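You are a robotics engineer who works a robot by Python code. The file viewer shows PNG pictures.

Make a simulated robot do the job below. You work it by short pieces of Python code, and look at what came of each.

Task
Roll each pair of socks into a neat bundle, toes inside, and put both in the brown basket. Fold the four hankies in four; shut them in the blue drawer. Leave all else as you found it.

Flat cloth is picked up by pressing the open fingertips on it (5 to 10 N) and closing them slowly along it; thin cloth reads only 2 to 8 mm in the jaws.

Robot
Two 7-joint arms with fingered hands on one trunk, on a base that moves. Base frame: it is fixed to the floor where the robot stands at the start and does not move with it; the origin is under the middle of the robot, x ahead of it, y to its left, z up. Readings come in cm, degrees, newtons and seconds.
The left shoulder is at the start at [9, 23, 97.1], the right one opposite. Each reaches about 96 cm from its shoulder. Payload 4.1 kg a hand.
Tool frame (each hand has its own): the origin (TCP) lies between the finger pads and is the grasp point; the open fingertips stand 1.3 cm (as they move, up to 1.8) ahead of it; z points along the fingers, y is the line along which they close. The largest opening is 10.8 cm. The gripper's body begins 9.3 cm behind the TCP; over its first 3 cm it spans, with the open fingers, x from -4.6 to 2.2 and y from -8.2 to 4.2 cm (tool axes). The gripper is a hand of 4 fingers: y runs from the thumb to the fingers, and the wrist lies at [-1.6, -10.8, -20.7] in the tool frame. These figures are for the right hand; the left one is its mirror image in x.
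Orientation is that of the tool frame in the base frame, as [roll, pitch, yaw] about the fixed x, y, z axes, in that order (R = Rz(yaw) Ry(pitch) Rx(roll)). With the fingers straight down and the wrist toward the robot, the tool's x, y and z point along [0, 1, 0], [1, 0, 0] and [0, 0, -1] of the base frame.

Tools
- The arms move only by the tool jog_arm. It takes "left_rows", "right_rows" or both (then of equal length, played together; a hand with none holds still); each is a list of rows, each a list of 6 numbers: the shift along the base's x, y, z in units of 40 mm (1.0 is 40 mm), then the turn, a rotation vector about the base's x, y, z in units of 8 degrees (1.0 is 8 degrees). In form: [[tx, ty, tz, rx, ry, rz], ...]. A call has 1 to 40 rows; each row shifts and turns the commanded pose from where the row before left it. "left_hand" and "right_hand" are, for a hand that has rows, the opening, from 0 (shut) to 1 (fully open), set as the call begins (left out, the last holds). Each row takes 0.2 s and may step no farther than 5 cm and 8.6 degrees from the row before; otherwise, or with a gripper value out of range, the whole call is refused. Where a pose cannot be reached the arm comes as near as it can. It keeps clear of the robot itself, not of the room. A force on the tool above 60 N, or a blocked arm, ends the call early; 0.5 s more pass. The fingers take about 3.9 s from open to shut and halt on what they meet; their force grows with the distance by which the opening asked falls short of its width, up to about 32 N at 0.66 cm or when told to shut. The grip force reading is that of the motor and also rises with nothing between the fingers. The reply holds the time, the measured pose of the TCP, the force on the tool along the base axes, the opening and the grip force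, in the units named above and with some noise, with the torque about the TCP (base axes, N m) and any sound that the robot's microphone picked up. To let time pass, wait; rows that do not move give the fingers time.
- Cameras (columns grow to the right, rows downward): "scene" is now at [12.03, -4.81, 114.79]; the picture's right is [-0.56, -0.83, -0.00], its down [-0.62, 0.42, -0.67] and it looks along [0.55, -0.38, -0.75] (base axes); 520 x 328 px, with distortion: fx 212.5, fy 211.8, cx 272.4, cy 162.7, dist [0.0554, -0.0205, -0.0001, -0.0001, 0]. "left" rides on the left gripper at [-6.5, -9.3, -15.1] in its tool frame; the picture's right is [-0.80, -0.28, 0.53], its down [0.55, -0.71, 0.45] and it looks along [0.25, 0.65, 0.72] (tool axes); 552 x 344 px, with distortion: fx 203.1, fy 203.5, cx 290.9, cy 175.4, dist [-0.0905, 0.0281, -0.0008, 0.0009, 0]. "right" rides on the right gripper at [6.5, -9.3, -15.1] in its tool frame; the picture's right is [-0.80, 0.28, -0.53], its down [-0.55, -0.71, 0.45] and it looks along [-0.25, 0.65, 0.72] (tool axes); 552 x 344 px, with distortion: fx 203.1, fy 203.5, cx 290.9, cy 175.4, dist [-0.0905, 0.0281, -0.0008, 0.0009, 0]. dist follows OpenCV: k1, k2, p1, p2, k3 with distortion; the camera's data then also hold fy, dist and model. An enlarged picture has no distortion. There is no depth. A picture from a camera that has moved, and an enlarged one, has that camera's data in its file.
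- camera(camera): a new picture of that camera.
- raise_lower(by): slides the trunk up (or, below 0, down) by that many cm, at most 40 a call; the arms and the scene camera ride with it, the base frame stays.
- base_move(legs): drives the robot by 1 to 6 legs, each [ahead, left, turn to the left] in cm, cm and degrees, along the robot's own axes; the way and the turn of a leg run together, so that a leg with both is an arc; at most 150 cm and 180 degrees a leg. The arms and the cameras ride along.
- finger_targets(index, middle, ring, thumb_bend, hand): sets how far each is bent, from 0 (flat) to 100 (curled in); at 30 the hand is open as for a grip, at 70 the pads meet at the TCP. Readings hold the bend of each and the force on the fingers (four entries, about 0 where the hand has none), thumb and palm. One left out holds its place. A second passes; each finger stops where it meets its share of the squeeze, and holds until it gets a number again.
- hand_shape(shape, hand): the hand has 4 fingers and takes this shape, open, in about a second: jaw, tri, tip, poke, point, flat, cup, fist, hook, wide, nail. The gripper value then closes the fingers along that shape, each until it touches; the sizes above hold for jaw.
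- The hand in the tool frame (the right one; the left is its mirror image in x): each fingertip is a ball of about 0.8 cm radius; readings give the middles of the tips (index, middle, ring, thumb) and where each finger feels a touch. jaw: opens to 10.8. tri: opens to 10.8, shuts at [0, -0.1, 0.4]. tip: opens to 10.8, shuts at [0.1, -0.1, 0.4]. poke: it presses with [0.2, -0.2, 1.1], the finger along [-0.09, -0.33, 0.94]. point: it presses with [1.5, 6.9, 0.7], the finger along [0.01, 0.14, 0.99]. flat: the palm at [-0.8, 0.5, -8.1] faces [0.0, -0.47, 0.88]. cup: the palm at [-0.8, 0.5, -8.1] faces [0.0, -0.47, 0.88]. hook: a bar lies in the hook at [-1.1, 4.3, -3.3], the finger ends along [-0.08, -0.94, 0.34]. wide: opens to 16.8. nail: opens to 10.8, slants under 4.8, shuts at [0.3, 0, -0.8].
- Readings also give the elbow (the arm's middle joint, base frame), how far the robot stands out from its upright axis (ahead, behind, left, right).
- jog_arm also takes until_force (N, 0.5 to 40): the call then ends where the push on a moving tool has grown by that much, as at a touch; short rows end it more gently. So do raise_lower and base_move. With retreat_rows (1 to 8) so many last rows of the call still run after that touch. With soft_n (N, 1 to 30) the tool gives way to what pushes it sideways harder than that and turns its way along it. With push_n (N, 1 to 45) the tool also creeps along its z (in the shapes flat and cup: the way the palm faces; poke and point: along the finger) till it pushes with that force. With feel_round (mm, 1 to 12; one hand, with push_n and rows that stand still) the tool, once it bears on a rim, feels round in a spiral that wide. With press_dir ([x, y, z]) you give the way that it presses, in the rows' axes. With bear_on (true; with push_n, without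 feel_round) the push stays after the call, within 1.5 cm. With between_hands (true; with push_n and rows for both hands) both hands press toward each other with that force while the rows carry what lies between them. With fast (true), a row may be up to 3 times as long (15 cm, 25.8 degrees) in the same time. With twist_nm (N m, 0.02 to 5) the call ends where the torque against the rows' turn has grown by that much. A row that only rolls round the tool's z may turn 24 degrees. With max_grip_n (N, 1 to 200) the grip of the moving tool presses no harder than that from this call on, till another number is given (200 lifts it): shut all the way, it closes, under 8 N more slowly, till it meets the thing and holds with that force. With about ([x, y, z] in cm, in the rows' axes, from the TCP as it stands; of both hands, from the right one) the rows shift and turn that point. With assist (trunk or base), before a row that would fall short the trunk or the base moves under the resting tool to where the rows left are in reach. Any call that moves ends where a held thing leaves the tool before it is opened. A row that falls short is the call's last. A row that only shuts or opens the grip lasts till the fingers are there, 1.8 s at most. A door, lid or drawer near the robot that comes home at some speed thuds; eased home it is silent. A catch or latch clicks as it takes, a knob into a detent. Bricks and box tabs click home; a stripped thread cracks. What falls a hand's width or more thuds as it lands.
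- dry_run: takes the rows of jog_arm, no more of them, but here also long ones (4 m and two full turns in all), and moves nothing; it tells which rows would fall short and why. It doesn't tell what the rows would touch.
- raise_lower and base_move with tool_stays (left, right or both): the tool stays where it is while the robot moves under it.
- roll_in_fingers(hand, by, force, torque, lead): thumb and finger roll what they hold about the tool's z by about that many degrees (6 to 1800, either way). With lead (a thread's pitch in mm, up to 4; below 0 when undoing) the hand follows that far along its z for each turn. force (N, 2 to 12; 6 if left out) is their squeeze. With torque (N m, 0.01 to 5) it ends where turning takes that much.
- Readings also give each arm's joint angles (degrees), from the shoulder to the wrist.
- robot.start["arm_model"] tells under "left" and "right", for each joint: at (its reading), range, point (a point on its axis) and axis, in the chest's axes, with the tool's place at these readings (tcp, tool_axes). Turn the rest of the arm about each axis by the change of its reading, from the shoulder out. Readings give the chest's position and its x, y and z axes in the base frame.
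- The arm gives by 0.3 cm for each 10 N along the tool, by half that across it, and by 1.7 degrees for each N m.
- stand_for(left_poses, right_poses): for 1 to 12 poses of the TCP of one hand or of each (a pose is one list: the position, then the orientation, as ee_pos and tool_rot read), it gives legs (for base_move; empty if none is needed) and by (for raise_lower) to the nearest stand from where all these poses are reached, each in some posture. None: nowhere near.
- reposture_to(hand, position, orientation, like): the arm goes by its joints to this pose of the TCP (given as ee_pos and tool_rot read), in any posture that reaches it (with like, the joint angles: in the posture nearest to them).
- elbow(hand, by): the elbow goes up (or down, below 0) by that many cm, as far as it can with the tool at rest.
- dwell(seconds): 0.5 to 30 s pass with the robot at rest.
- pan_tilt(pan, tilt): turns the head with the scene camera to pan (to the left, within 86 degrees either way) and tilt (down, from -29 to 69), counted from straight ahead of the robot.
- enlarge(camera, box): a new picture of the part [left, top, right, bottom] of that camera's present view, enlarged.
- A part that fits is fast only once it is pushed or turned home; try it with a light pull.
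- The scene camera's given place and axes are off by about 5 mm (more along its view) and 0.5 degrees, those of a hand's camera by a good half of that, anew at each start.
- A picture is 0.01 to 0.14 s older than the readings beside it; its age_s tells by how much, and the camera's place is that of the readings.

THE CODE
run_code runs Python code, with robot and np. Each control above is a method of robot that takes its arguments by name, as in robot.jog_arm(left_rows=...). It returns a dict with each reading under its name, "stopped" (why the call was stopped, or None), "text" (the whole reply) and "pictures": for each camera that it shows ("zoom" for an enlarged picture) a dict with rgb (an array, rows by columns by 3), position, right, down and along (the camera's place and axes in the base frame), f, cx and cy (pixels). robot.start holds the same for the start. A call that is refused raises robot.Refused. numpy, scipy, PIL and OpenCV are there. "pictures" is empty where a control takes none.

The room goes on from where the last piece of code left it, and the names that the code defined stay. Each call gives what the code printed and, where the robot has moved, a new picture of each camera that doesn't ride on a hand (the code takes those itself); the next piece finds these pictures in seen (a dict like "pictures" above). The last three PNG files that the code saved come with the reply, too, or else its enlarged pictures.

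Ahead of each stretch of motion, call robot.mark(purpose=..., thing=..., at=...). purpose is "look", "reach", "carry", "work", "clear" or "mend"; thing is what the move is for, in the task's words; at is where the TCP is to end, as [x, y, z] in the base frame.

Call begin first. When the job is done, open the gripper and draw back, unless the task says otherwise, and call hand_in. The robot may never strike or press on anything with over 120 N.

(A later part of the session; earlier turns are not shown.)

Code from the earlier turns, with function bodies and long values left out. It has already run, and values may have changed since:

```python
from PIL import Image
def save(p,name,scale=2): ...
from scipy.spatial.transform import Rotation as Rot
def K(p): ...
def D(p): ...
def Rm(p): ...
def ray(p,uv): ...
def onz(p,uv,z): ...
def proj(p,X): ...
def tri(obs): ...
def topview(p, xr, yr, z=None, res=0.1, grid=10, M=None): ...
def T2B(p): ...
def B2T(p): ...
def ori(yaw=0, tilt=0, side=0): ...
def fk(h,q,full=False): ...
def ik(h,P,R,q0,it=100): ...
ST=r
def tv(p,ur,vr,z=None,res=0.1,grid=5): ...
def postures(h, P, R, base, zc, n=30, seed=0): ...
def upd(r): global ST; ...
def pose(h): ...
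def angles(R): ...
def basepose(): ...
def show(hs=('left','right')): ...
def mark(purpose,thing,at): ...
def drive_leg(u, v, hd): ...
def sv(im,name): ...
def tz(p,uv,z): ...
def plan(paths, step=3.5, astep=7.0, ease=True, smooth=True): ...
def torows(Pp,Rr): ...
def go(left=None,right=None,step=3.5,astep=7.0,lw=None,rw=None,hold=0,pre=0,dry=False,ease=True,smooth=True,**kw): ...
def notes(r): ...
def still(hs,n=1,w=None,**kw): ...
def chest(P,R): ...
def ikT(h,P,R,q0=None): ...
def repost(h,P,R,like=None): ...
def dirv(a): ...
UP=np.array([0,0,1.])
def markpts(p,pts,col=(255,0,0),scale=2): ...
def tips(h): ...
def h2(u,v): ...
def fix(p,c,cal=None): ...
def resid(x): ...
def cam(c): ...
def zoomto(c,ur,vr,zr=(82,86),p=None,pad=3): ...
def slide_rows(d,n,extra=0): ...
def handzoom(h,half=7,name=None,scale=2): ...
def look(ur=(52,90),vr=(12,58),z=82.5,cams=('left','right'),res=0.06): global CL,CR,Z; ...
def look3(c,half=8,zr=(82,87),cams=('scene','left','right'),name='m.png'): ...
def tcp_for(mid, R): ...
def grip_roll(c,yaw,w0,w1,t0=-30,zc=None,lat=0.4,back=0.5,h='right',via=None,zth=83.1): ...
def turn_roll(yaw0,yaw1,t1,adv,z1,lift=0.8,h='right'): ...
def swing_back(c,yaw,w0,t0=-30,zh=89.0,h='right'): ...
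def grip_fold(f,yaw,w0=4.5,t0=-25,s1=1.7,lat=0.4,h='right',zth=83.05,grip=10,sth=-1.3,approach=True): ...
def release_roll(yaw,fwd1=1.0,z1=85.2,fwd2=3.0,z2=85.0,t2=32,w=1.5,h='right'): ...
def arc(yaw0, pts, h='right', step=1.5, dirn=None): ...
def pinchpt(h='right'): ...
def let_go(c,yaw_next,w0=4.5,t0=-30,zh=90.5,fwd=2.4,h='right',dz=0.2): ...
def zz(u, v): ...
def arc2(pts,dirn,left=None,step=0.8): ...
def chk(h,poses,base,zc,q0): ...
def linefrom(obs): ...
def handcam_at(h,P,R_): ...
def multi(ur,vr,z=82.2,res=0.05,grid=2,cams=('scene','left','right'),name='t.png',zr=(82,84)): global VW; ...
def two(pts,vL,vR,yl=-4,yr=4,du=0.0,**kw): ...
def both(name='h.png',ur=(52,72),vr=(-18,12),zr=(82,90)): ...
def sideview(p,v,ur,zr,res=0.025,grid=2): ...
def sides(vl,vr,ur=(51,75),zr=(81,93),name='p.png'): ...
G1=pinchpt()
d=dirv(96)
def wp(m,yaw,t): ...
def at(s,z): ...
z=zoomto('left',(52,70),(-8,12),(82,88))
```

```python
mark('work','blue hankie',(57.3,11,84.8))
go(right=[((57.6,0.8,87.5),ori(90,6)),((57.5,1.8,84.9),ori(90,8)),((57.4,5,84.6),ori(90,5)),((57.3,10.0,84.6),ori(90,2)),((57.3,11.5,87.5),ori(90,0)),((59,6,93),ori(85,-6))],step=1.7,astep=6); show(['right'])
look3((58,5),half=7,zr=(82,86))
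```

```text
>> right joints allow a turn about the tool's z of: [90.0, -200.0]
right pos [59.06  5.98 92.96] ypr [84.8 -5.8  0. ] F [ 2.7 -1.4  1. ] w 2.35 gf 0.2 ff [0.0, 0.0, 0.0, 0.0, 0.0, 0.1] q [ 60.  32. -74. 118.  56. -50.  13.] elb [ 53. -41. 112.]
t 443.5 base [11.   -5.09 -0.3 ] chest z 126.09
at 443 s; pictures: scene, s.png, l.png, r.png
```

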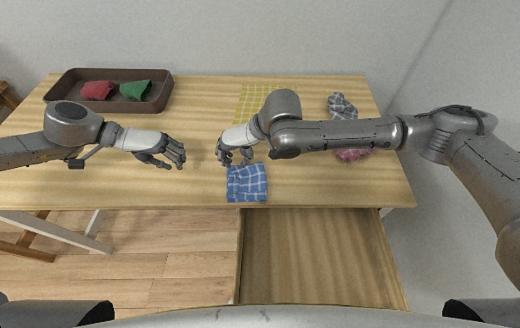

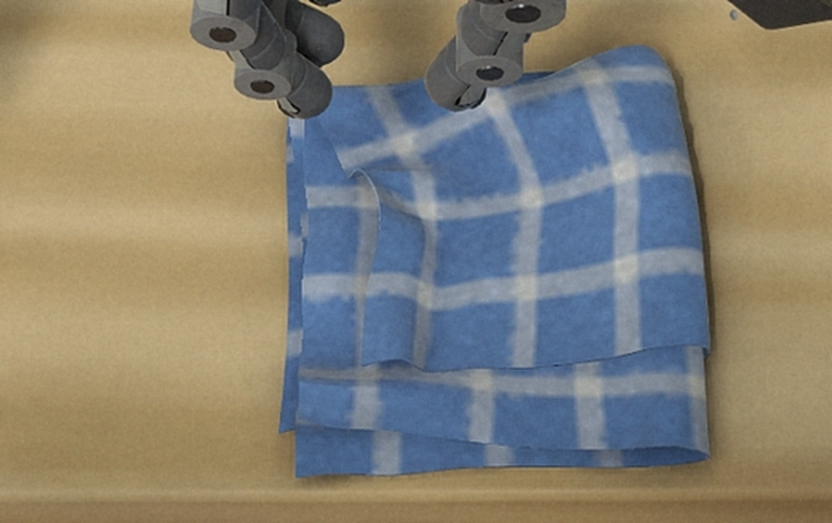

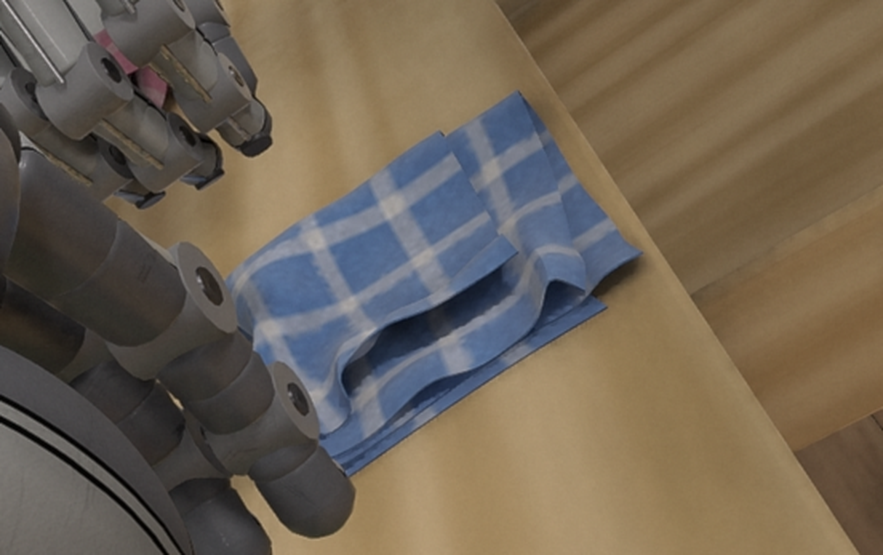

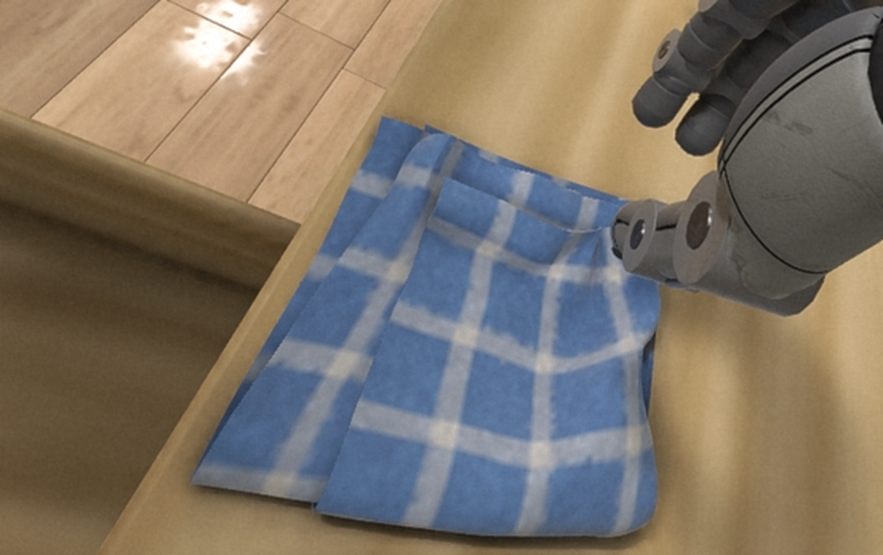

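```python
q=ST['right_joint angles']
poses=[((60,-1.5,83.6),ori(96,-10)),((56,-6,96),ori(92,-20)),((43.3,-15,92),ori(90,-25)),((43.3,-18,82),ori(90,-25)),((43.3,-25,74),ori(90,-10)),((43.3,-30.5,70.7),ori(90,8)),((29.3,-30.5,70.7),ori(90,8)),((29.3,-18,82),ori(90,-25)),((29.3,-12,70.7),ori(90,0))]
chk('right',poses,basepose(),126.1,q)
r=go(right=poses[:6],dry=True,step=4.5,astep=8)
multi((48,72),(-10,16),cams=('scene','right'),res=0.04,z=82.8)
p=zoomto('scene',(20,56),(-42,10),(68,80)); save(p,'d.png',2)
```

```text
r [60.  -1.5 83.6] [ 96. -10.   0.] q [ 57.  40. -82. 110.  79. -33. -23.] e 0.0 elb [ 50. -46. 112.] wr [ 63. -15. 102.]
r [56 -6 96] [ 92. -20.  -0.] q [ 56.  57. -74. 131.  81. -28. -16.] e 0.0 elb [ 46. -55. 118.] wr [ 58. -23. 112.]
r [ 43.3 -15.   92. ] [ 90. -25.   0.] q [ 41.  75. -84. 143.  66. -12. -20.] e 3.4 elb [ 34. -63. 120.] wr [ 46. -35. 105.]
r [ 43.3 -18.   82. ] [ 90. -25.   0.] q [  58.   68. -118.  133.   73.   11.  -34.] e 0.0 elb [ 41. -60. 121.] wr [ 45. -37.  96.]
r [ 43.3 -25.   74. ] [ 90. -10.   0.] q [ 39.  70. -98. 126.  66. -10. -34.] e 0.0 elb [ 35. -62. 116.] wr [ 45. -39.  92.]
r [ 43.3 -30.5  70.7] [90.  8.  0.] q [ 29.  69. -88. 124.  47. -31. -20.] e 0.0 elb [ 31. -62. 113.] wr [ 45. -38.  93.]
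r [ 29.3 -30.5  70.7] [90.  8.  0.] q [  6.  73. -84. 133.  19. -32. -11.] e 0.0 elb [ 21. -64. 112.] wr [ 31. -38.  93.]
r [ 29.3 -18.   82. ] [ 90. -25.   0.] q [ 13.  75. -90. 142.  31.  -5. -18.] e 0.0 elb [ 23. -65. 114.] wr [ 31. -37.  96.]
r [ 29.3 -12.   70.7] [90.  0.  0.] q [  3.  46. -80. 131.  15. -49.  -9.] e 0.0 elb [ 20. -54.  98.] wr [ 31. -23.  91.]
18 rows; every row is in reach
right fingertips at the last pose, as now bent (base frame): [[33.2, -39.0, 70.0], [34.9, -39.5, 69.9], [36.6, -39.8, 70.4], [33.0, -43.1, 70.7]]
at 443 s; pictures: scene, t.png, d.png
```

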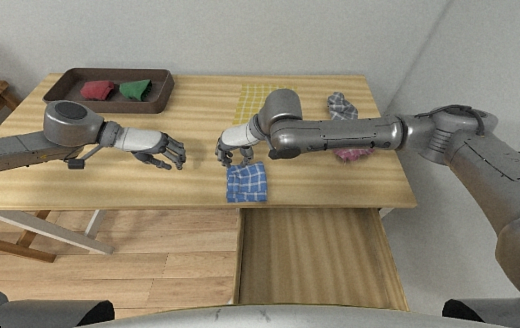

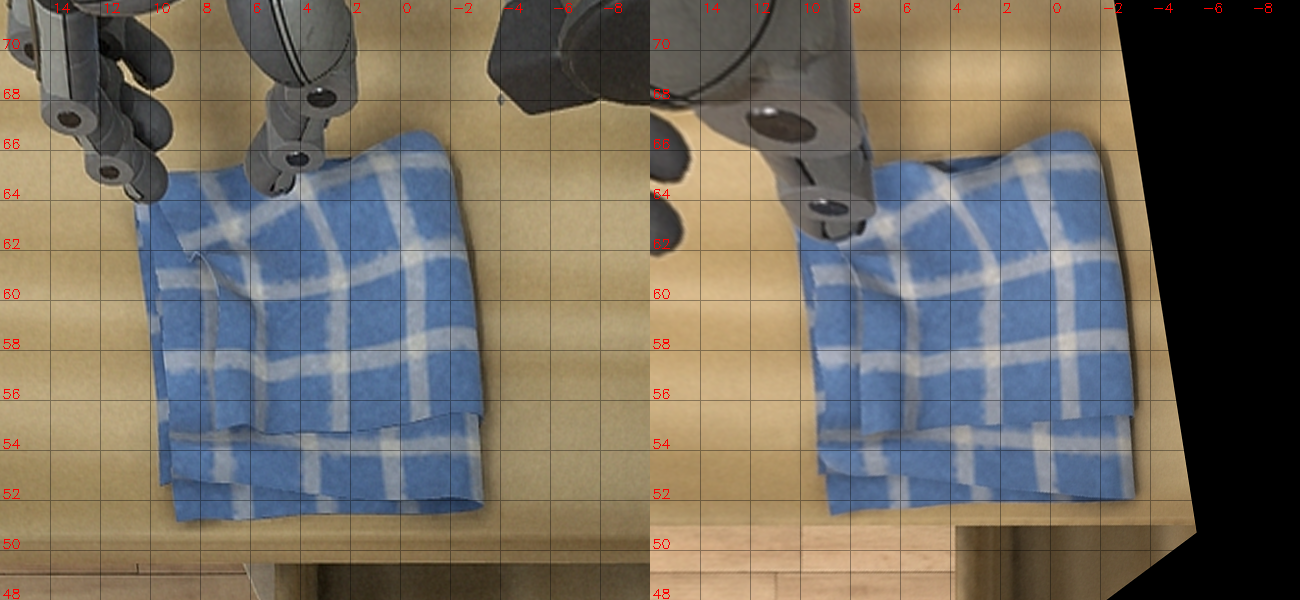

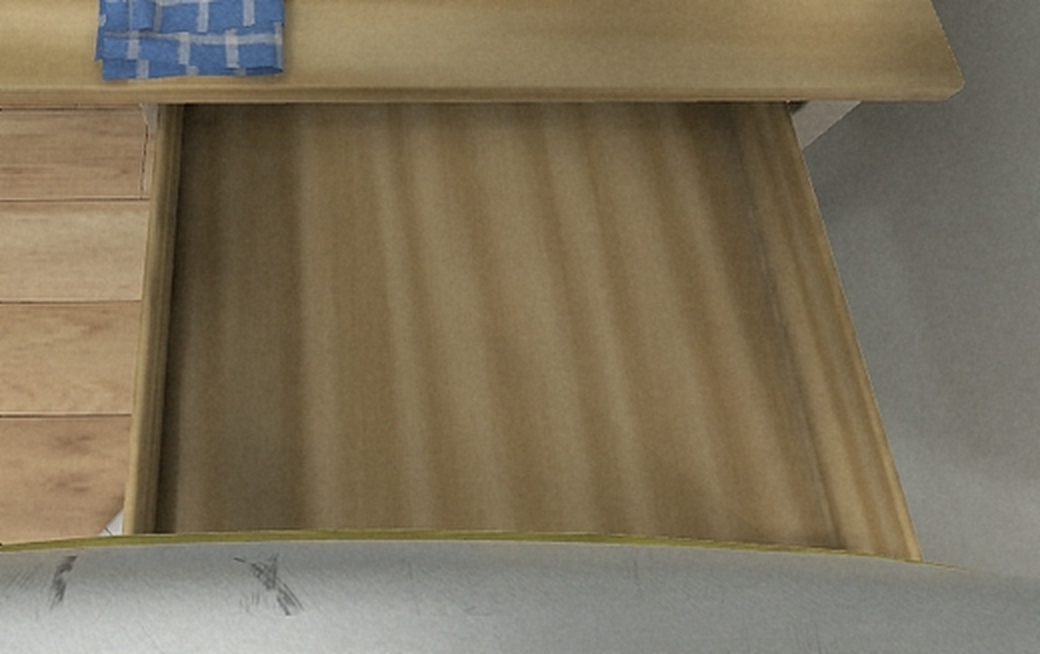

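```python
q=ST['left_joint angles']
poses=[((59.7,2,90),ori(-85,0)),((60,-1.5,83.6),ori(-84,8)),((58,-5,96),ori(-88,0)),((44,-15,92),ori(-90,-5)),((43.3,-19,82),ori(-90,-10)),((43.3,-25,74),ori(-90,-10)),((43.3,-31.5,70.7),ori(-90,-5)),((29.3,-31.5,70.7),ori(-90,-5)),((29.3,-18,82),ori(-90,-5)),((29.3,-12,70.7),ori(-90,0))]
chk('left',poses,basepose(),126.1,q)
r=go(left=poses[:7],dry=True,step=4.5,astep=8)
r=go(left=poses[:2],right=[((68,-10,95),ori(45,-10)),((79,-15,92),ori(4,-10))],dry=True)
chk('right',[((68,-10,95),ori(45,-10)),((79,-15,92),ori(4,-10))],basepose(),126.1,ST['right_joint angles'])
```

```text
l [59.7  2.  90. ] [-85.   0.   0.] q [ 74.  55. -99. 104. -74.  27. 141.] e 0.0 elb [ 51.  41. 125.] wr [ 60.  13. 111.]
l [60.  -1.5 83.6] [-84.   8.   0.] q [  79.   42. -107.   95.  -83.   26.  157.] e 0.0 elb [ 55.  33. 124.] wr [ 61.   6. 106.]
l [58 -5 96] [-88.   0.   0.] q [  85.   49. -100.  107.  -75.   28.  154.] e 0.0 elb [ 54.  36. 130.] wr [ 59.   6. 117.]
l [ 44 -15  92] [-90.  -5.   0.] q [  38.   23.  -53.  119. -124.   72.  171.] e 0.0 elb [45. 29. 99.] wr [ 46.  -2. 112.]
l [ 43.3 -19.   82. ] [-90. -10.   0.] q [  30.   20.  -60.  107. -129.   56.  159.] e 0.0 elb [39. 28. 95.] wr [ 45.  -5. 101.]
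l [ 43.3 -25.   74. ] [-90. -10.   0.] q [  28.   11.  -64.   89. -130.   46.  152.] e 0.0 elb [38. 22. 93.] wr [ 45. -11.  93.]
l [ 43.3 -31.5  70.7] [-90.  -5.   0.] q [  31.   -1.  -66.   73. -135.   47.  153.] e 0.0 elb [38. 14. 94.] wr [ 45. -19.  90.]
l [ 29.3 -31.5  70.7] [-90.  -5.   0.] q [  19.   -1.  -74.   89. -155.   53.  169.] e 0.0 elb [31. 15. 90.] wr [ 31. -19.  90.]
l [ 29.3 -18.   82. ] [-90.  -5.   0.] q [  17.   16.  -66.  124. -150.   72.  171.] e 0.0 elb [31. 26. 91.] wr [ 31.  -5. 102.]
l [ 29.3 -12.   70.7] [-90.   0.   0.] q [  13.   25.  -70.  113. -150.   57.  164.] e 0.0 elb [28. 32. 92.] wr [31. -1. 91.]
21 rows; left hand would fall short: row 6, 7, 10, 11, 12, 15, 16, 17, 18, 19, 20, 21 (row 6: the arm would meet the other arm; short by 0.5 cm and 1.0 degrees; another posture of the arm reaches the last pose; with assist the robot looks for a place from which the rows are in reach)
left fingertips at the last pose, as now bent (base frame): [[31.8, -43.4, 70.5], [33.6, -43.9, 70.5], [35.3, -44.5, 70.9], [33.7, -40.3, 70.3]]
14 rows; every row is in reach
left fingertips at the last pose, as now bent (base frame): [[56.1, -19.0, 83.0], [58.0, -19.3, 83.0], [59.7, -19.8, 83.4], [57.7, -15.8, 83.6]]
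right fingertips at the last pose, as now bent (base frame): [[74.1, -35.3, 91.9], [73.7, -37.0, 91.8], [73.4, -38.7, 92.4], [70.0, -35.4, 91.3]]
r [ 68 -10  95] [ 45. -10.   0.] q [ 44.  47. -62. 124.  32. -56.  42.] e 0.0 elb [ 44. -52. 109.] wr [ 59. -21. 114.]
r [ 79 -15  92] [  4. -10.   0.] q [ 42.  34. -56. 106.  12. -76.  66.] e 0.0 elb [ 46. -45. 104.] wr [ 65. -18. 111.]
at 443 s; pictures: scene
```

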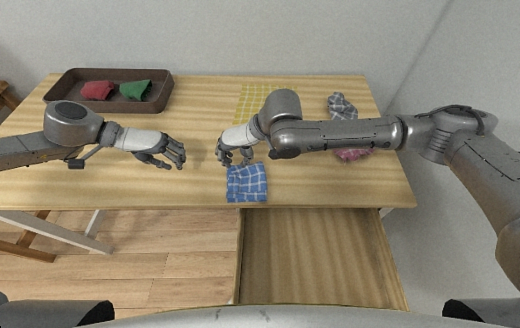

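```python
def simrep(h,P,R_,like):
    q0=np.array(ST[h+'_joint angles']); q1,e=ikT(h,np.array(P,float),R_,like); print(q1.round(),round(e,2))
    b=basepose(); Rb=Rot.from_euler('z',b[2],degrees=True).as_matrix(); o=[b[0],b[1],ST['chest position'][2]]
    for s in np.linspace(0,1,9):
        q=q0+(q1-q0)*s; out=fk(h,q,True); pts=out[2]@Rb.T+o
        print(round(s,2),(Rb@out[0]+o).round(),angles(Rb@out[1]).round(),'elb',pts[3].round(),'wr',pts[5].round())
    return q1
q1=simrep('left',(59.8,0,91),ori(-85,3),[57,40,-82,110,70,-40,-10])
chk('left',poses,basepose(),126.1,q1)
```

```text
[ 61.  52. -79. 126.  67. -48.   3.] 0.0
0.0 [59. 24. 92.] [-85. -15.   1.] elb [ 32.  55. 123.] wr [ 59.  40. 109.]
0.12 [64. 18. 96.] [-83. -25.   8.] elb [ 34.  54. 121.] wr [ 60.  36. 110.]
0.25 [68. 14. 98.] [-79. -31.  13.] elb [ 36.  53. 120.] wr [ 62.  33. 111.]
0.38 [ 72.  11. 100.] [-74. -33.  15.] elb [ 38.  51. 119.] wr [ 63.  29. 111.]
0.5 [ 73.   8. 100.] [-69. -31.  13.] elb [ 41.  50. 119.] wr [ 63.  25. 111.]
0.62 [73.  5. 98.] [-67. -26.  11.] elb [ 43.  48. 118.] wr [ 63.  21. 112.]
0.75 [70.  3. 95.] [-68. -17.   9.] elb [ 45.  46. 118.] wr [ 63.  17. 112.]
0.88 [66.  1. 93.] [-74.  -7.   5.] elb [ 47.  44. 118.] wr [ 62.  13. 112.]
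1.0 [60. -0. 91.] [-85.   3.   0.] elb [ 49.  42. 118.] wr [ 60.  10. 112.]
l [59.7  2.  90. ] [-85.   0.   0.] q [ 58.  56. -79. 126.  68. -43.  -2.] e 0.0 elb [ 47.  44. 118.] wr [ 60.  13. 111.]
l [60.  -1.5 83.6] [-84.   8.   0.] q [ 58.  44. -83. 117.  59. -49.   4.] e 0.0 elb [ 50.  38. 114.] wr [ 61.   6. 106.]
l [58 -5 96] [-88.   0.   0.] q [ 65.  49. -76. 129.  69. -49.   6.] e 0.0 elb [ 51.  39. 119.] wr [ 59.   6. 117.]
l [ 44 -15  92] [-90.  -5.   0.] q [ 53.  31. -83. 137.  37. -59.  27.] e 0.0 elb [ 50.  31. 108.] wr [ 46.  -2. 112.]
l [ 43.3 -19.   82. ] [-90. -10.   0.] q [ 42.  25. -88. 122.  26. -47.  20.] e 0.0 elb [ 45.  29. 100.] wr [ 45.  -5. 101.]
l [ 43.3 -25.   74. ] [-90. -10.   0.] q [ 38.  15. -91. 103.  24. -39.  17.] e 0.0 elb [43. 23. 97.] wr [ 45. -11.  93.]
l [ 43.3 -31.5  70.7] [-90.  -5.   0.] q [ 40.   2. -92.  88.  28. -41.  16.] e 0.0 elb [43. 15. 96.] wr [ 45. -19.  90.]
l [ 29.3 -31.5  70.7] [-90.  -5.   0.] q [ 26.   0. -99.  96.   9. -51.  24.] e 0.0 elb [34. 15. 91.] wr [ 31. -19.  90.]
l [ 29.3 -18.   82. ] [-90.  -5.   0.] q [ 30.  19. -98. 132.   8. -67.  27.] e 0.0 elb [38. 27. 94.] wr [ 31.  -5. 102.]
l [ 29.3 -12.   70.7] [-90.   0.   0.] q [  25.   27. -102.  120.    4.  -54.   23.] e 0.0 elb [34. 32. 94.] wr [31. -1. 91.]
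at 443 s; pictures: none, as the robot has not moved
```

```python
mark('clear','blue hankie',(78,-24,94))
go(right=[((68,-12,96),ori(45,-10)),((78,-24,94),ori(4,-10))],rw=3.2)
mark('reach','blue hankie',(60,-1.2,90))
repost('left',np.array([60,-1.2,90.]),ori(-84,6),q1); show()
handzoom('left',10); save(cam('scene'),'scene.png',2); print(tips('left'))
```

```text
>> right joints allow a turn about the tool's z of: [100.0, -240.0]
left pos [60.05 -1.27 90.03] ypr [-83.9   6.1   0.1] F [ 1.2 -0.4 -2. ] w 2.05 gf 0.0 ff [0.0, 0.1, 0.0, 0.0, 0.0, 0.0] q [ 61.  49. -79. 125.  64. -52.   6.] elb [ 50.  40. 117.]
right pos [ 77.98 -24.08  93.96] ypr [  4.1 -10.1  -0.2] F [1.8 0.3 1.1] w 2.94 gf 0.0 ff [0.1, 0.0, 0.0, 0.1, 0.1, 0.0] q [ 38.  46. -52. 114.  17. -73.  64.] elb [ 42. -52. 107.]
t 450.2 base [11.   -5.09 -0.3 ] chest z 126.08
[[59.44 -2.93 89.47]
 [61.26 -2.77 89.41]
 [63.01 -2.75 89.9 ]
 [60.    0.53 89.9 ]]
at 450 s; pictures: scene, l.png, scene.png
```

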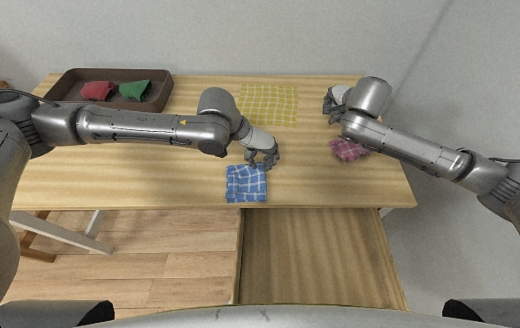

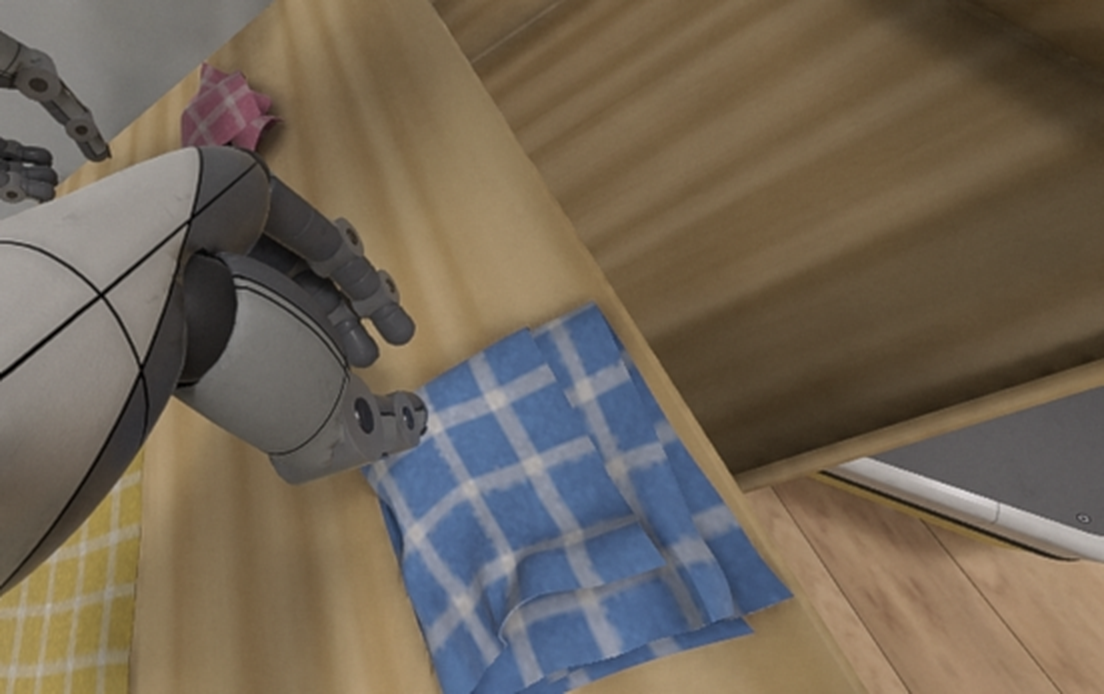

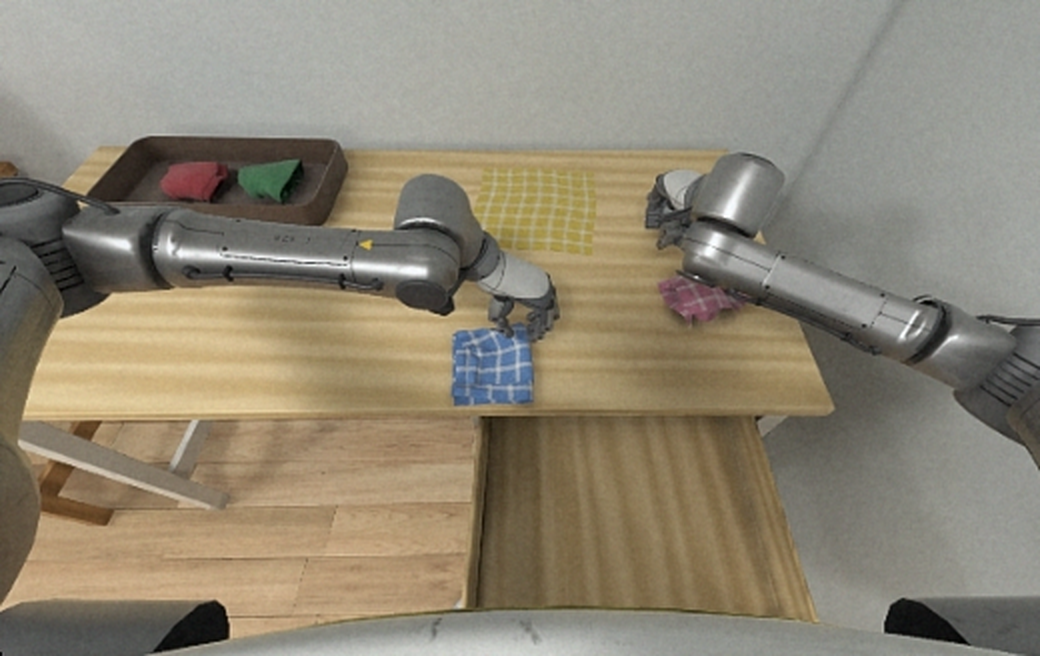

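```python
P=np.array([59.8,-1.7,0]); mark('reach','blue hankie',P+83.6*UP)
go(left=[(P+86*UP,ori(-84,5)),(P+83.9*UP,ori(-84,5))],lw=3.5,step=1.5)
still(['left'],6,push_n=6); show(['left'])
r=upd(robot.jog_arm(left_rows=slide_rows(1.2*dirv(96),6,3),left_hand=0,push_n=6,max_grip_n=10)); show(['left'])
G0=pinchpt('left'); print(G0)
mark('carry','blue hankie',G0+5*UP)
go(left=[(pose('left')[0]+[0,0.8,5],ori(-85,3))],step=1.5); show(['left'])
handzoom('left',10); p=zoomto('scene',(50,68),(-8,12),(82,90)); save(p,'s.png',2); p=zoomto('right',(50,68),(-8,12),(82,90)); save(p,'r.png',2)
```

```text
>> left joints allow a turn about the tool's z of: [200.0, -120.0]
  >> left_mean force: [-0.52, -0.9, 3.09]
  >> left_touch: [[-1.11, 2.64, 1.34], -, -, -]
  >> right_mean force: [1.77, -0.15, 1.06]
  >> left joints allow a turn about the tool's z of: [200.0, -120.0]
left pos [59.77 -1.65 83.36] ypr [-84.    4.7  -0.2] F [-0.4 -1.5  5.7] w 3.51 gf 0.0 ff [5.6, 0.0, 0.0, 0.1, 0.0, 0.1] q [ 55.  46. -82. 119.  58. -47.   3.] elb [ 49.  39. 113.]
t 453.1 base [11.   -5.09 -0.3 ] chest z 126.08
left pos [59.71 -0.47 83.3 ] ypr [-84.   5.   0.] F [ 0.  -1.9  5.3] w 0.0 gf 10.5 ff [0.0, 0.1, 0.0, 0.0, 0.0, 0.0] q [ 55.  47. -82. 119.  58. -46.   2.] elb [ 48.  40. 113.]
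t 455.4 base [11.   -5.09 -0.3 ] chest z 126.08
[59.69 -0.34 82.93]
  >> left joints allow a turn about the tool's z of: [200.0, -100.0]
left pos [59.61  0.53 87.96] ypr [-84.9   3.1  -0.2] F [-1.2 -0.4 -2.8] w 0.0 gf 9.6 ff [0.1, 0.0, 0.0, 0.0, 0.0, 0.0] q [ 58.  52. -79. 124.  64. -46.   1.] elb [ 48.  42. 116.]
t 457.0 base [11.   -5.09 -0.3 ] chest z 126.08
at 457 s; pictures: scene, l.png, s.png, r.png
```

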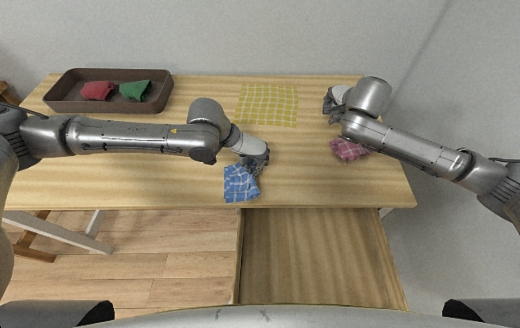

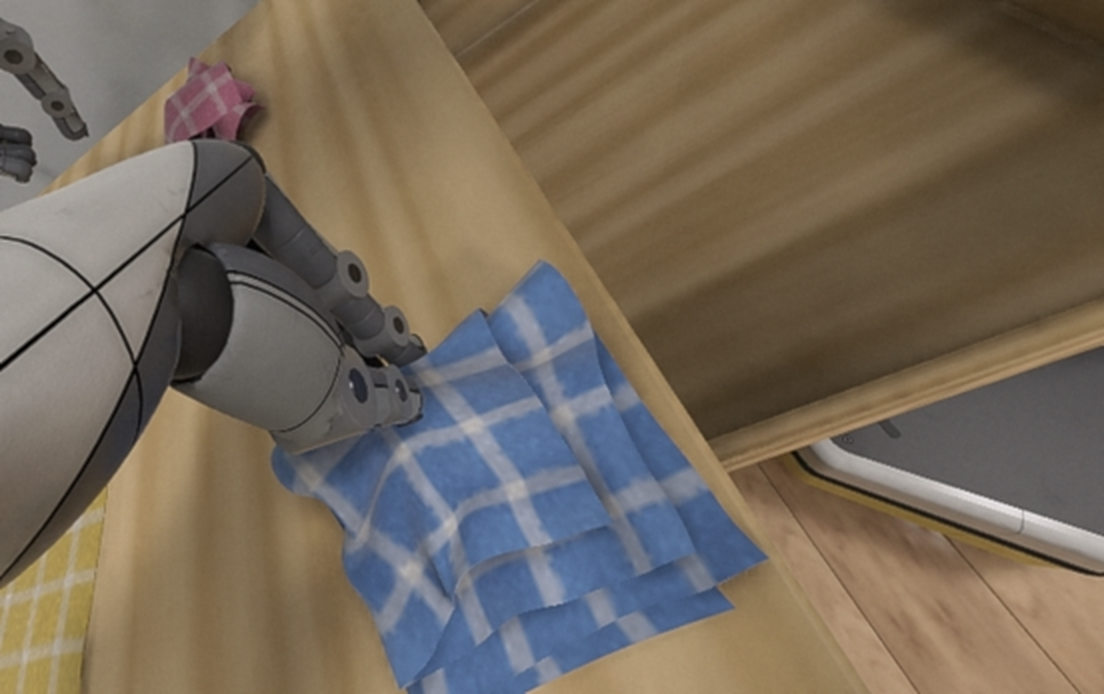

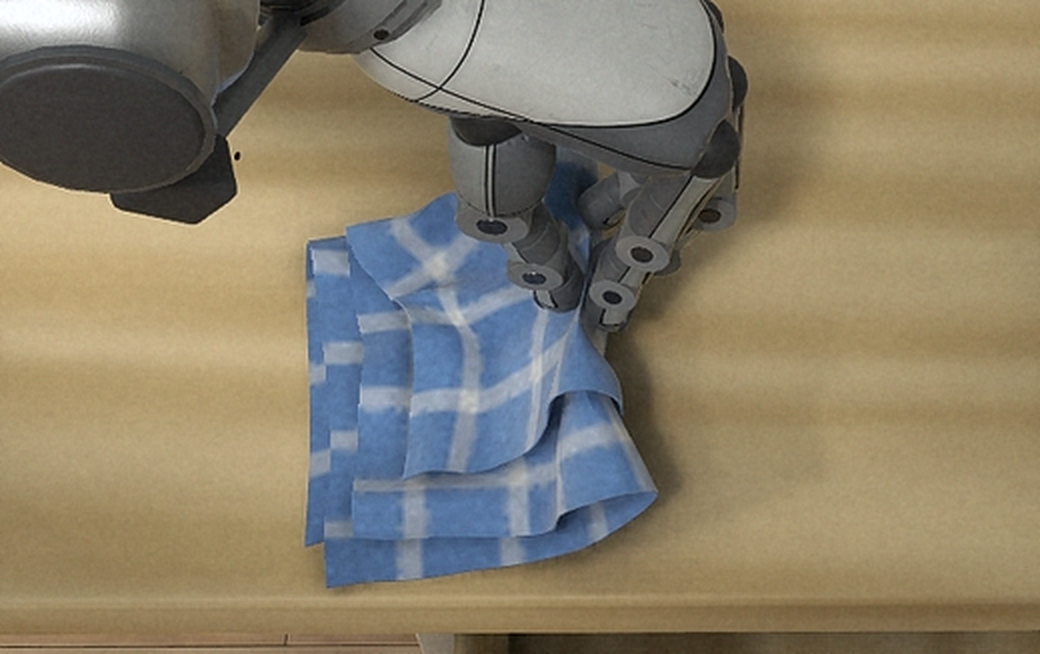

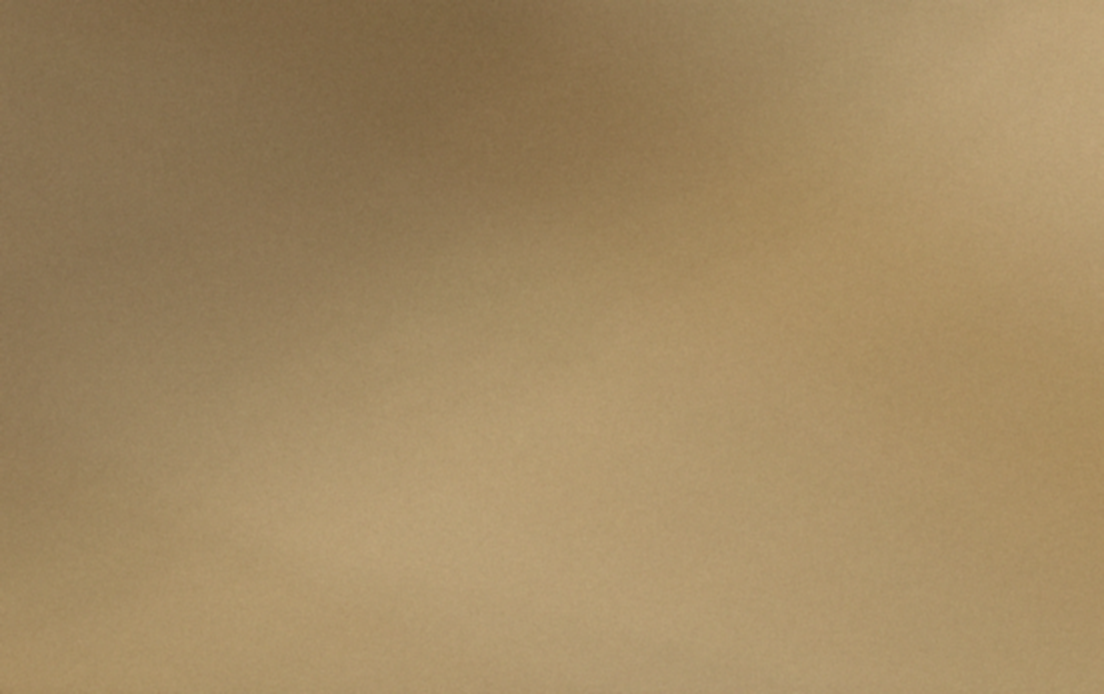

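```python
mark('carry','blue hankie',(43,-17,88))
w=[((59.3,1.5,94),ori(-86,0)),((54,-4,98),ori(-88,-3)),((45,-13,94),ori(-90,-5)),((42.8,-16.5,87),ori(-90,-8))]
r=go(left=w,dry=True,step=3)
if 'every row' in r['text']:
    go(left=w,step=3); show(['left'])
    handzoom('left',12); p=zoomto('scene',(33,53),(-25,-5),(70,90)); save(p,'s.png',2); save(cam('right'),'r.png',2)
```

```text
14 rows; every row is in reach
left fingertips at the last pose, as now bent (base frame): [[35.7, -27.3, 86.6], [37.5, -28.2, 86.4], [39.4, -28.2, 86.9], [37.1, -26.3, 86.3]]
  >> left joints allow a turn about the tool's z of: [210.0, -80.0]
left pos [ 42.76 -16.64  86.92] ypr [-90.2  -8.2   0.1] F [ 0.6 -0.7  1. ] w 0.0 gf 9.9 ff [0.0, 0.1, 0.1, 0.0, 0.0, 0.0] q [ 44.  29. -85. 132.  29. -55.  22.] elb [ 46.  31. 102.]
t 460.4 base [11.   -5.09 -0.3 ] chest z 126.08
at 463 s; pictures: scene, l.png, s.png, r.png
```

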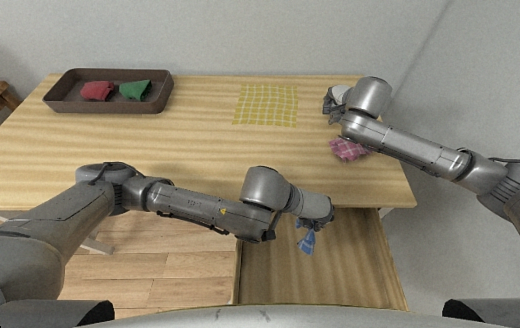

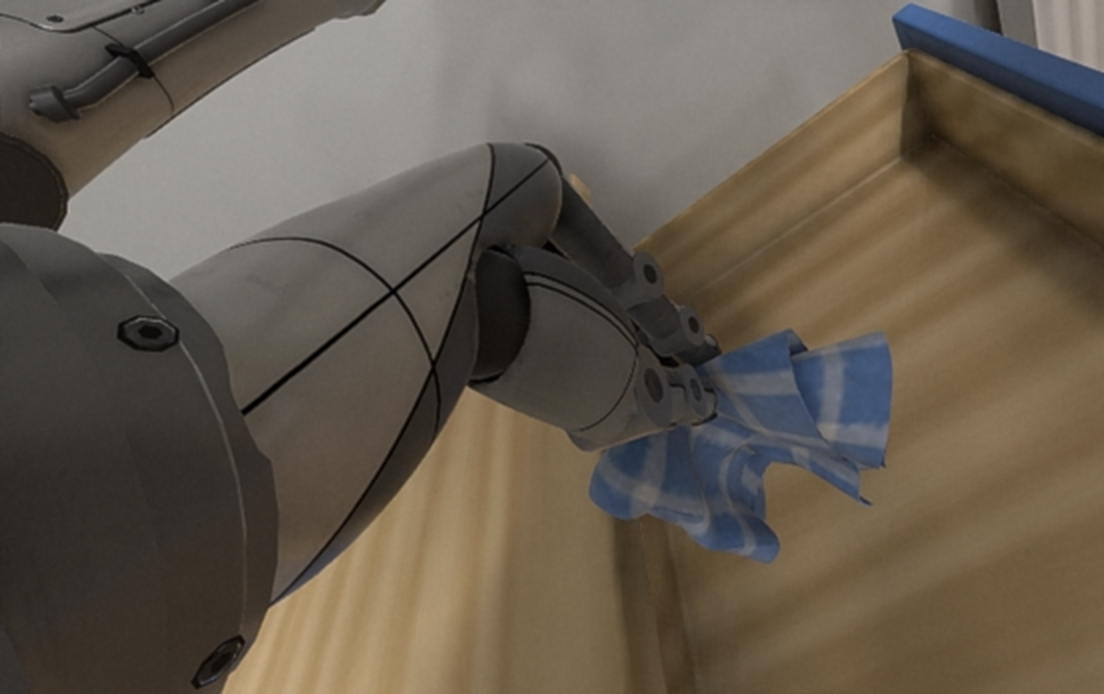

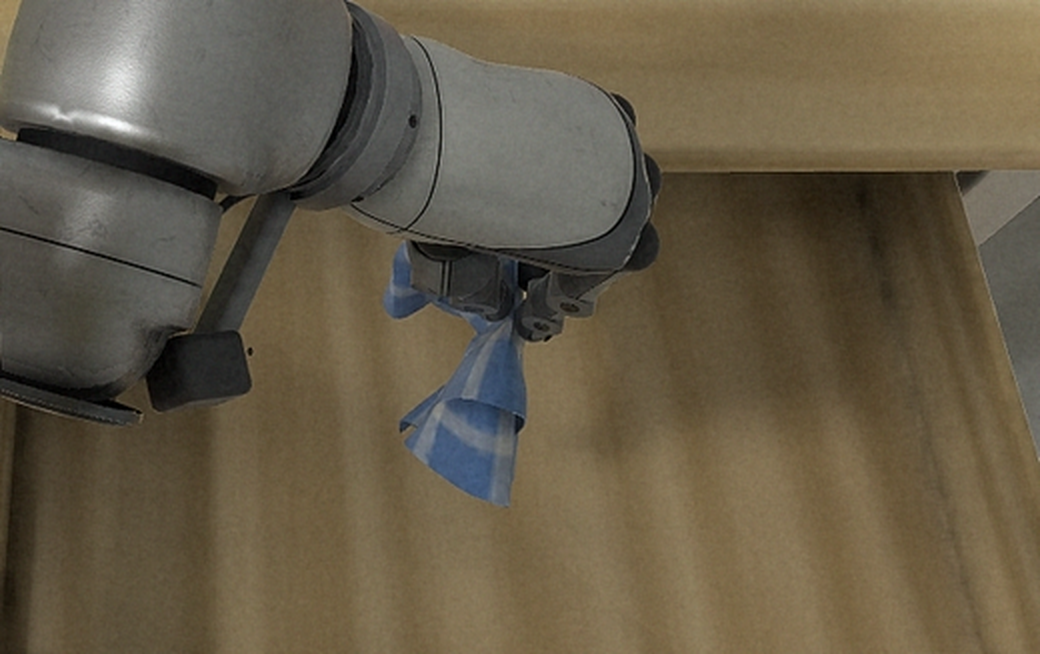

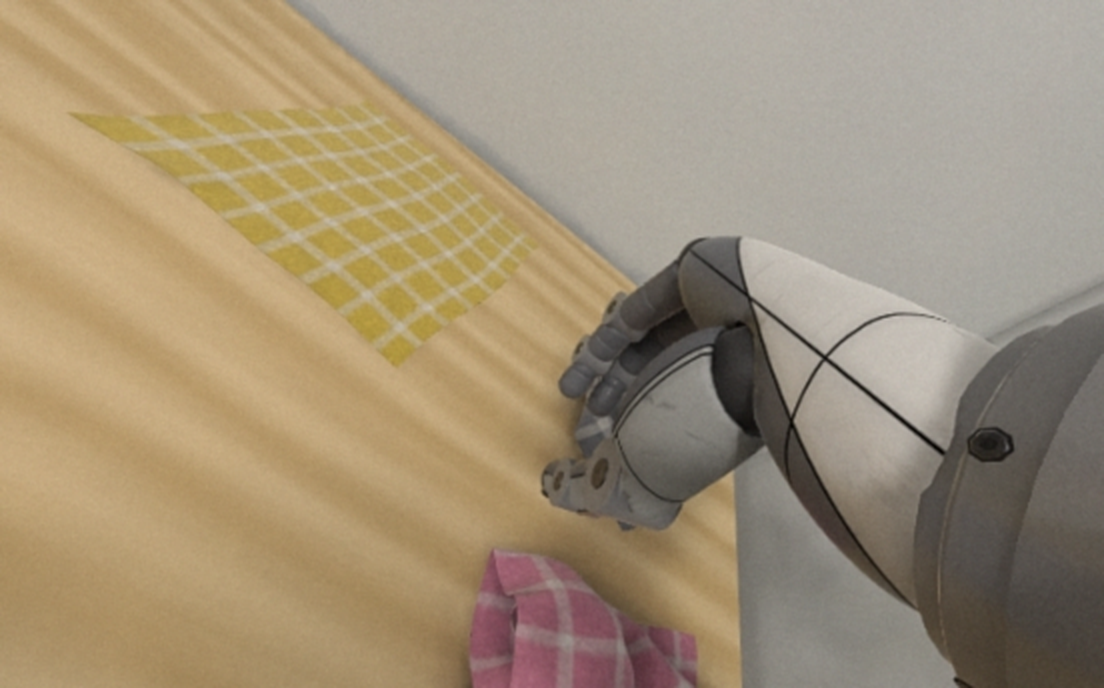

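```python
pl=zoomto('left',(20,46),(-41,-30),(67,80)); ps=zoomto('scene',(30,52),(-42,-30),(67,80))
from PIL import ImageOps
def enh(p,name,sc=2):
    im=Image.fromarray(p['rgb']); im=ImageOps.autocontrast(im,cutoff=1).resize((im.width*sc,im.height*sc),Image.LANCZOS); im.save(name)
enh(pl,'l.png'); enh(ps,'s.png')
```

```text
at 463 s; pictures: l.png, s.png
```

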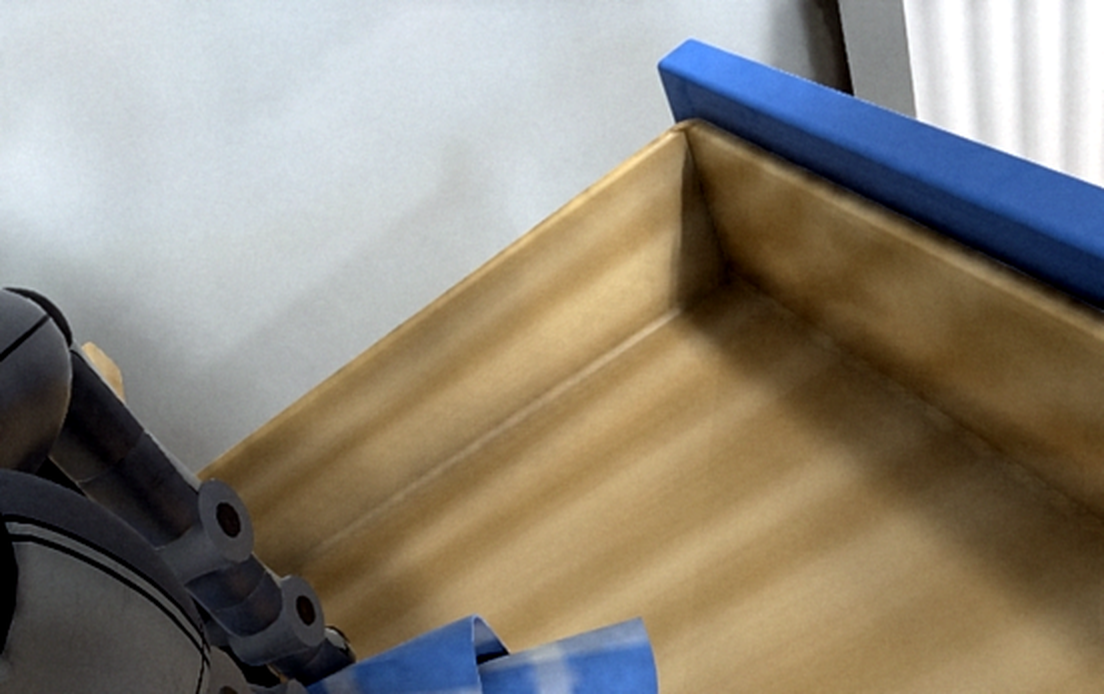

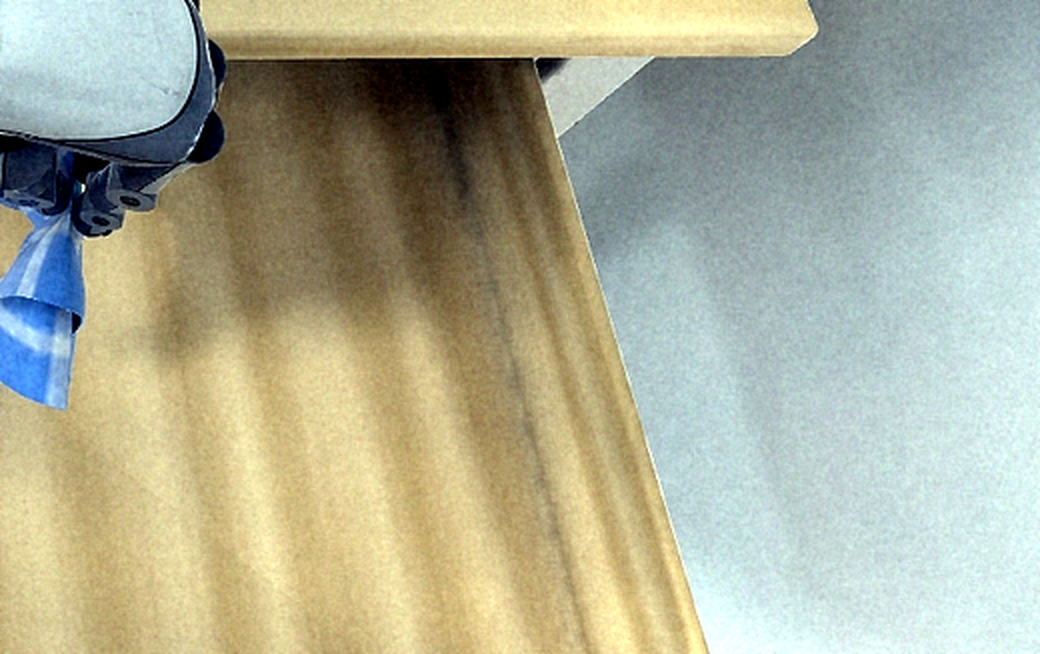

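```python
for z in (66,67,68,69,70,71):
    print(z,[tz(pl,h2(*a),z).round(1)[:2] for a in [(310,555),(680,310),(735,275),(1100,520)]],[tz(ps,h2(*a),z).round(1)[:2] for a in [(465,200),(530,430),(582,640)]])
for z in (75,76,77,78):
    print(z,[tz(pl,h2(*a),z).round(1)[:2] for a in [(200,475),(680,125)]],[tz(ps,h2(*a),z).round(1)[:2] for a in [(560,150),(705,650)]])
```

```text
66 [array([[ 48. , -41.1,  66. ]]), array([[ 23.7, -41. ,  66. ]]), array([[ 20.6, -40.9,  66. ]]), array([[ 20.6, -20.9,  66. ]])] [array([[ 48.8, -40.1,  66. ]]), array([[ 38.1, -40.4,  66. ]]), array([[ 29.7, -40.3,  66. ]])]
67 [array([[ 47.7, -40. ,  67. ]]), array([[ 24.1, -40. ,  67. ]]), array([[ 21.1, -39.9,  67. ]]), array([[ 21.1, -20.4,  67. ]])] [array([[ 48.5, -39.7,  67. ]]), array([[ 37.9, -40. ,  67. ]]), array([[ 29.6, -39.9,  67. ]])]
68 [array([[ 47.4, -39. ,  68. ]]), array([[ 24.4, -38.9,  68. ]]), array([[ 21.5, -38.8,  68. ]]), array([[ 21.5, -20. ,  68. ]])] [array([[ 48.2, -39.2,  68. ]]), array([[ 37.8, -39.5,  68. ]]), array([[ 29.5, -39.4,  68. ]])]
69 [array([[ 47., -38.,  69.]]), array([[ 24.8, -37.9,  69. ]]), array([[ 22. , -37.8,  69. ]]), array([[ 22. , -19.5,  69. ]])] [array([[ 47.9, -38.8,  69. ]]), array([[ 37.6, -39.1,  69. ]]), array([[ 29.5, -39. ,  69. ]])]
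70 [array([[ 46.7, -37. ,  70. ]]), array([[ 25.1, -36.9,  70. ]]), array([[ 22.4, -36.8,  70. ]]), array([[ 22.4, -19.1,  70. ]])] [array([[ 47.6, -38.3,  70. ]]), array([[ 37.4, -38.6,  70. ]]), array([[ 29.4, -38.5,  70. ]])]
71 [array([[ 46.3, -35.9,  71. ]]), array([[ 25.5, -35.8,  71. ]]), array([[ 22.9, -35.8,  71. ]]), array([[ 22.9, -18.6,  71. ]])] [array([[ 47.3, -37.9,  71. ]]), array([[ 37.2, -38.2,  71. ]]), array([[ 29.3, -38.1,  71. ]])]
75 [array([[ 49.4, -41.9,  75. ]]), array([[ 20.5, -42. ,  75. ]])] [array([[ 48.3, -41. ,  75. ]]), array([[ 28.7, -40.9,  75. ]])]
76 [array([[ 48.8, -40.4,  76. ]]), array([[ 21.1, -40.6,  76. ]])] [array([[ 47.9, -40.5,  76. ]]), array([[ 28.6, -40.4,  76. ]])]
77 [array([[ 48.3, -39. ,  77. ]]), array([[ 21.7, -39.2,  77. ]])] [array([[ 47.6, -39.9,  77. ]]), array([[ 28.5, -39.8,  77. ]])]
78 [array([[ 47.8, -37.6,  78. ]]), array([[ 22.3, -37.7,  78. ]])] [array([[ 47.2, -39.4,  78. ]]), array([[ 28.5, -39.3,  78. ]])]
at 463 s; pictures: none, as the robot has not moved
```

```python
mark('carry','blue hankie',(42.8,-32,70))
w=[((42.8,-17.8,82.8),ori(-90,-4)),((42.8,-21.5,78.3),ori(-90,2)),((42.8,-26.5,73.7),ori(-90,5)),((42.8,-30,71.3),ori(-90,5))]
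r=go(left=w,dry=True,step=2)
if 'every row' in r['text']:
    go(left=w,step=2); show(['left'])
    handzoom('left',12); p=zoomto('scene',(33,53),(-38,-12),(67,85)); save(p,'s.png',2)
```

```text
12 rows; every row is in reach
left fingertips at the last pose, as now bent (base frame): [[32.2, -40.1, 70.9], [33.9, -40.9, 70.7], [35.9, -41.1, 71.2], [33.5, -39.1, 71.0]]
  >> left joints allow a turn about the tool's z of: [70.0, -40.0]
left pos [ 42.78 -30.02  71.37] ypr [-90.    4.8  -0.1] F [-0.1  0.7 -0.7] w 0.0 gf 9.9 ff [0.0, 0.0, 0.0, 0.0, 0.1, 0.0] q [ 44.   1. -93.  91.  32. -53.  18.] elb [44. 13. 98.]
t 465.6 base [11.   -5.09 -0.3 ] chest z 126.07
at 466 s; pictures: scene, l.png, s.png
```

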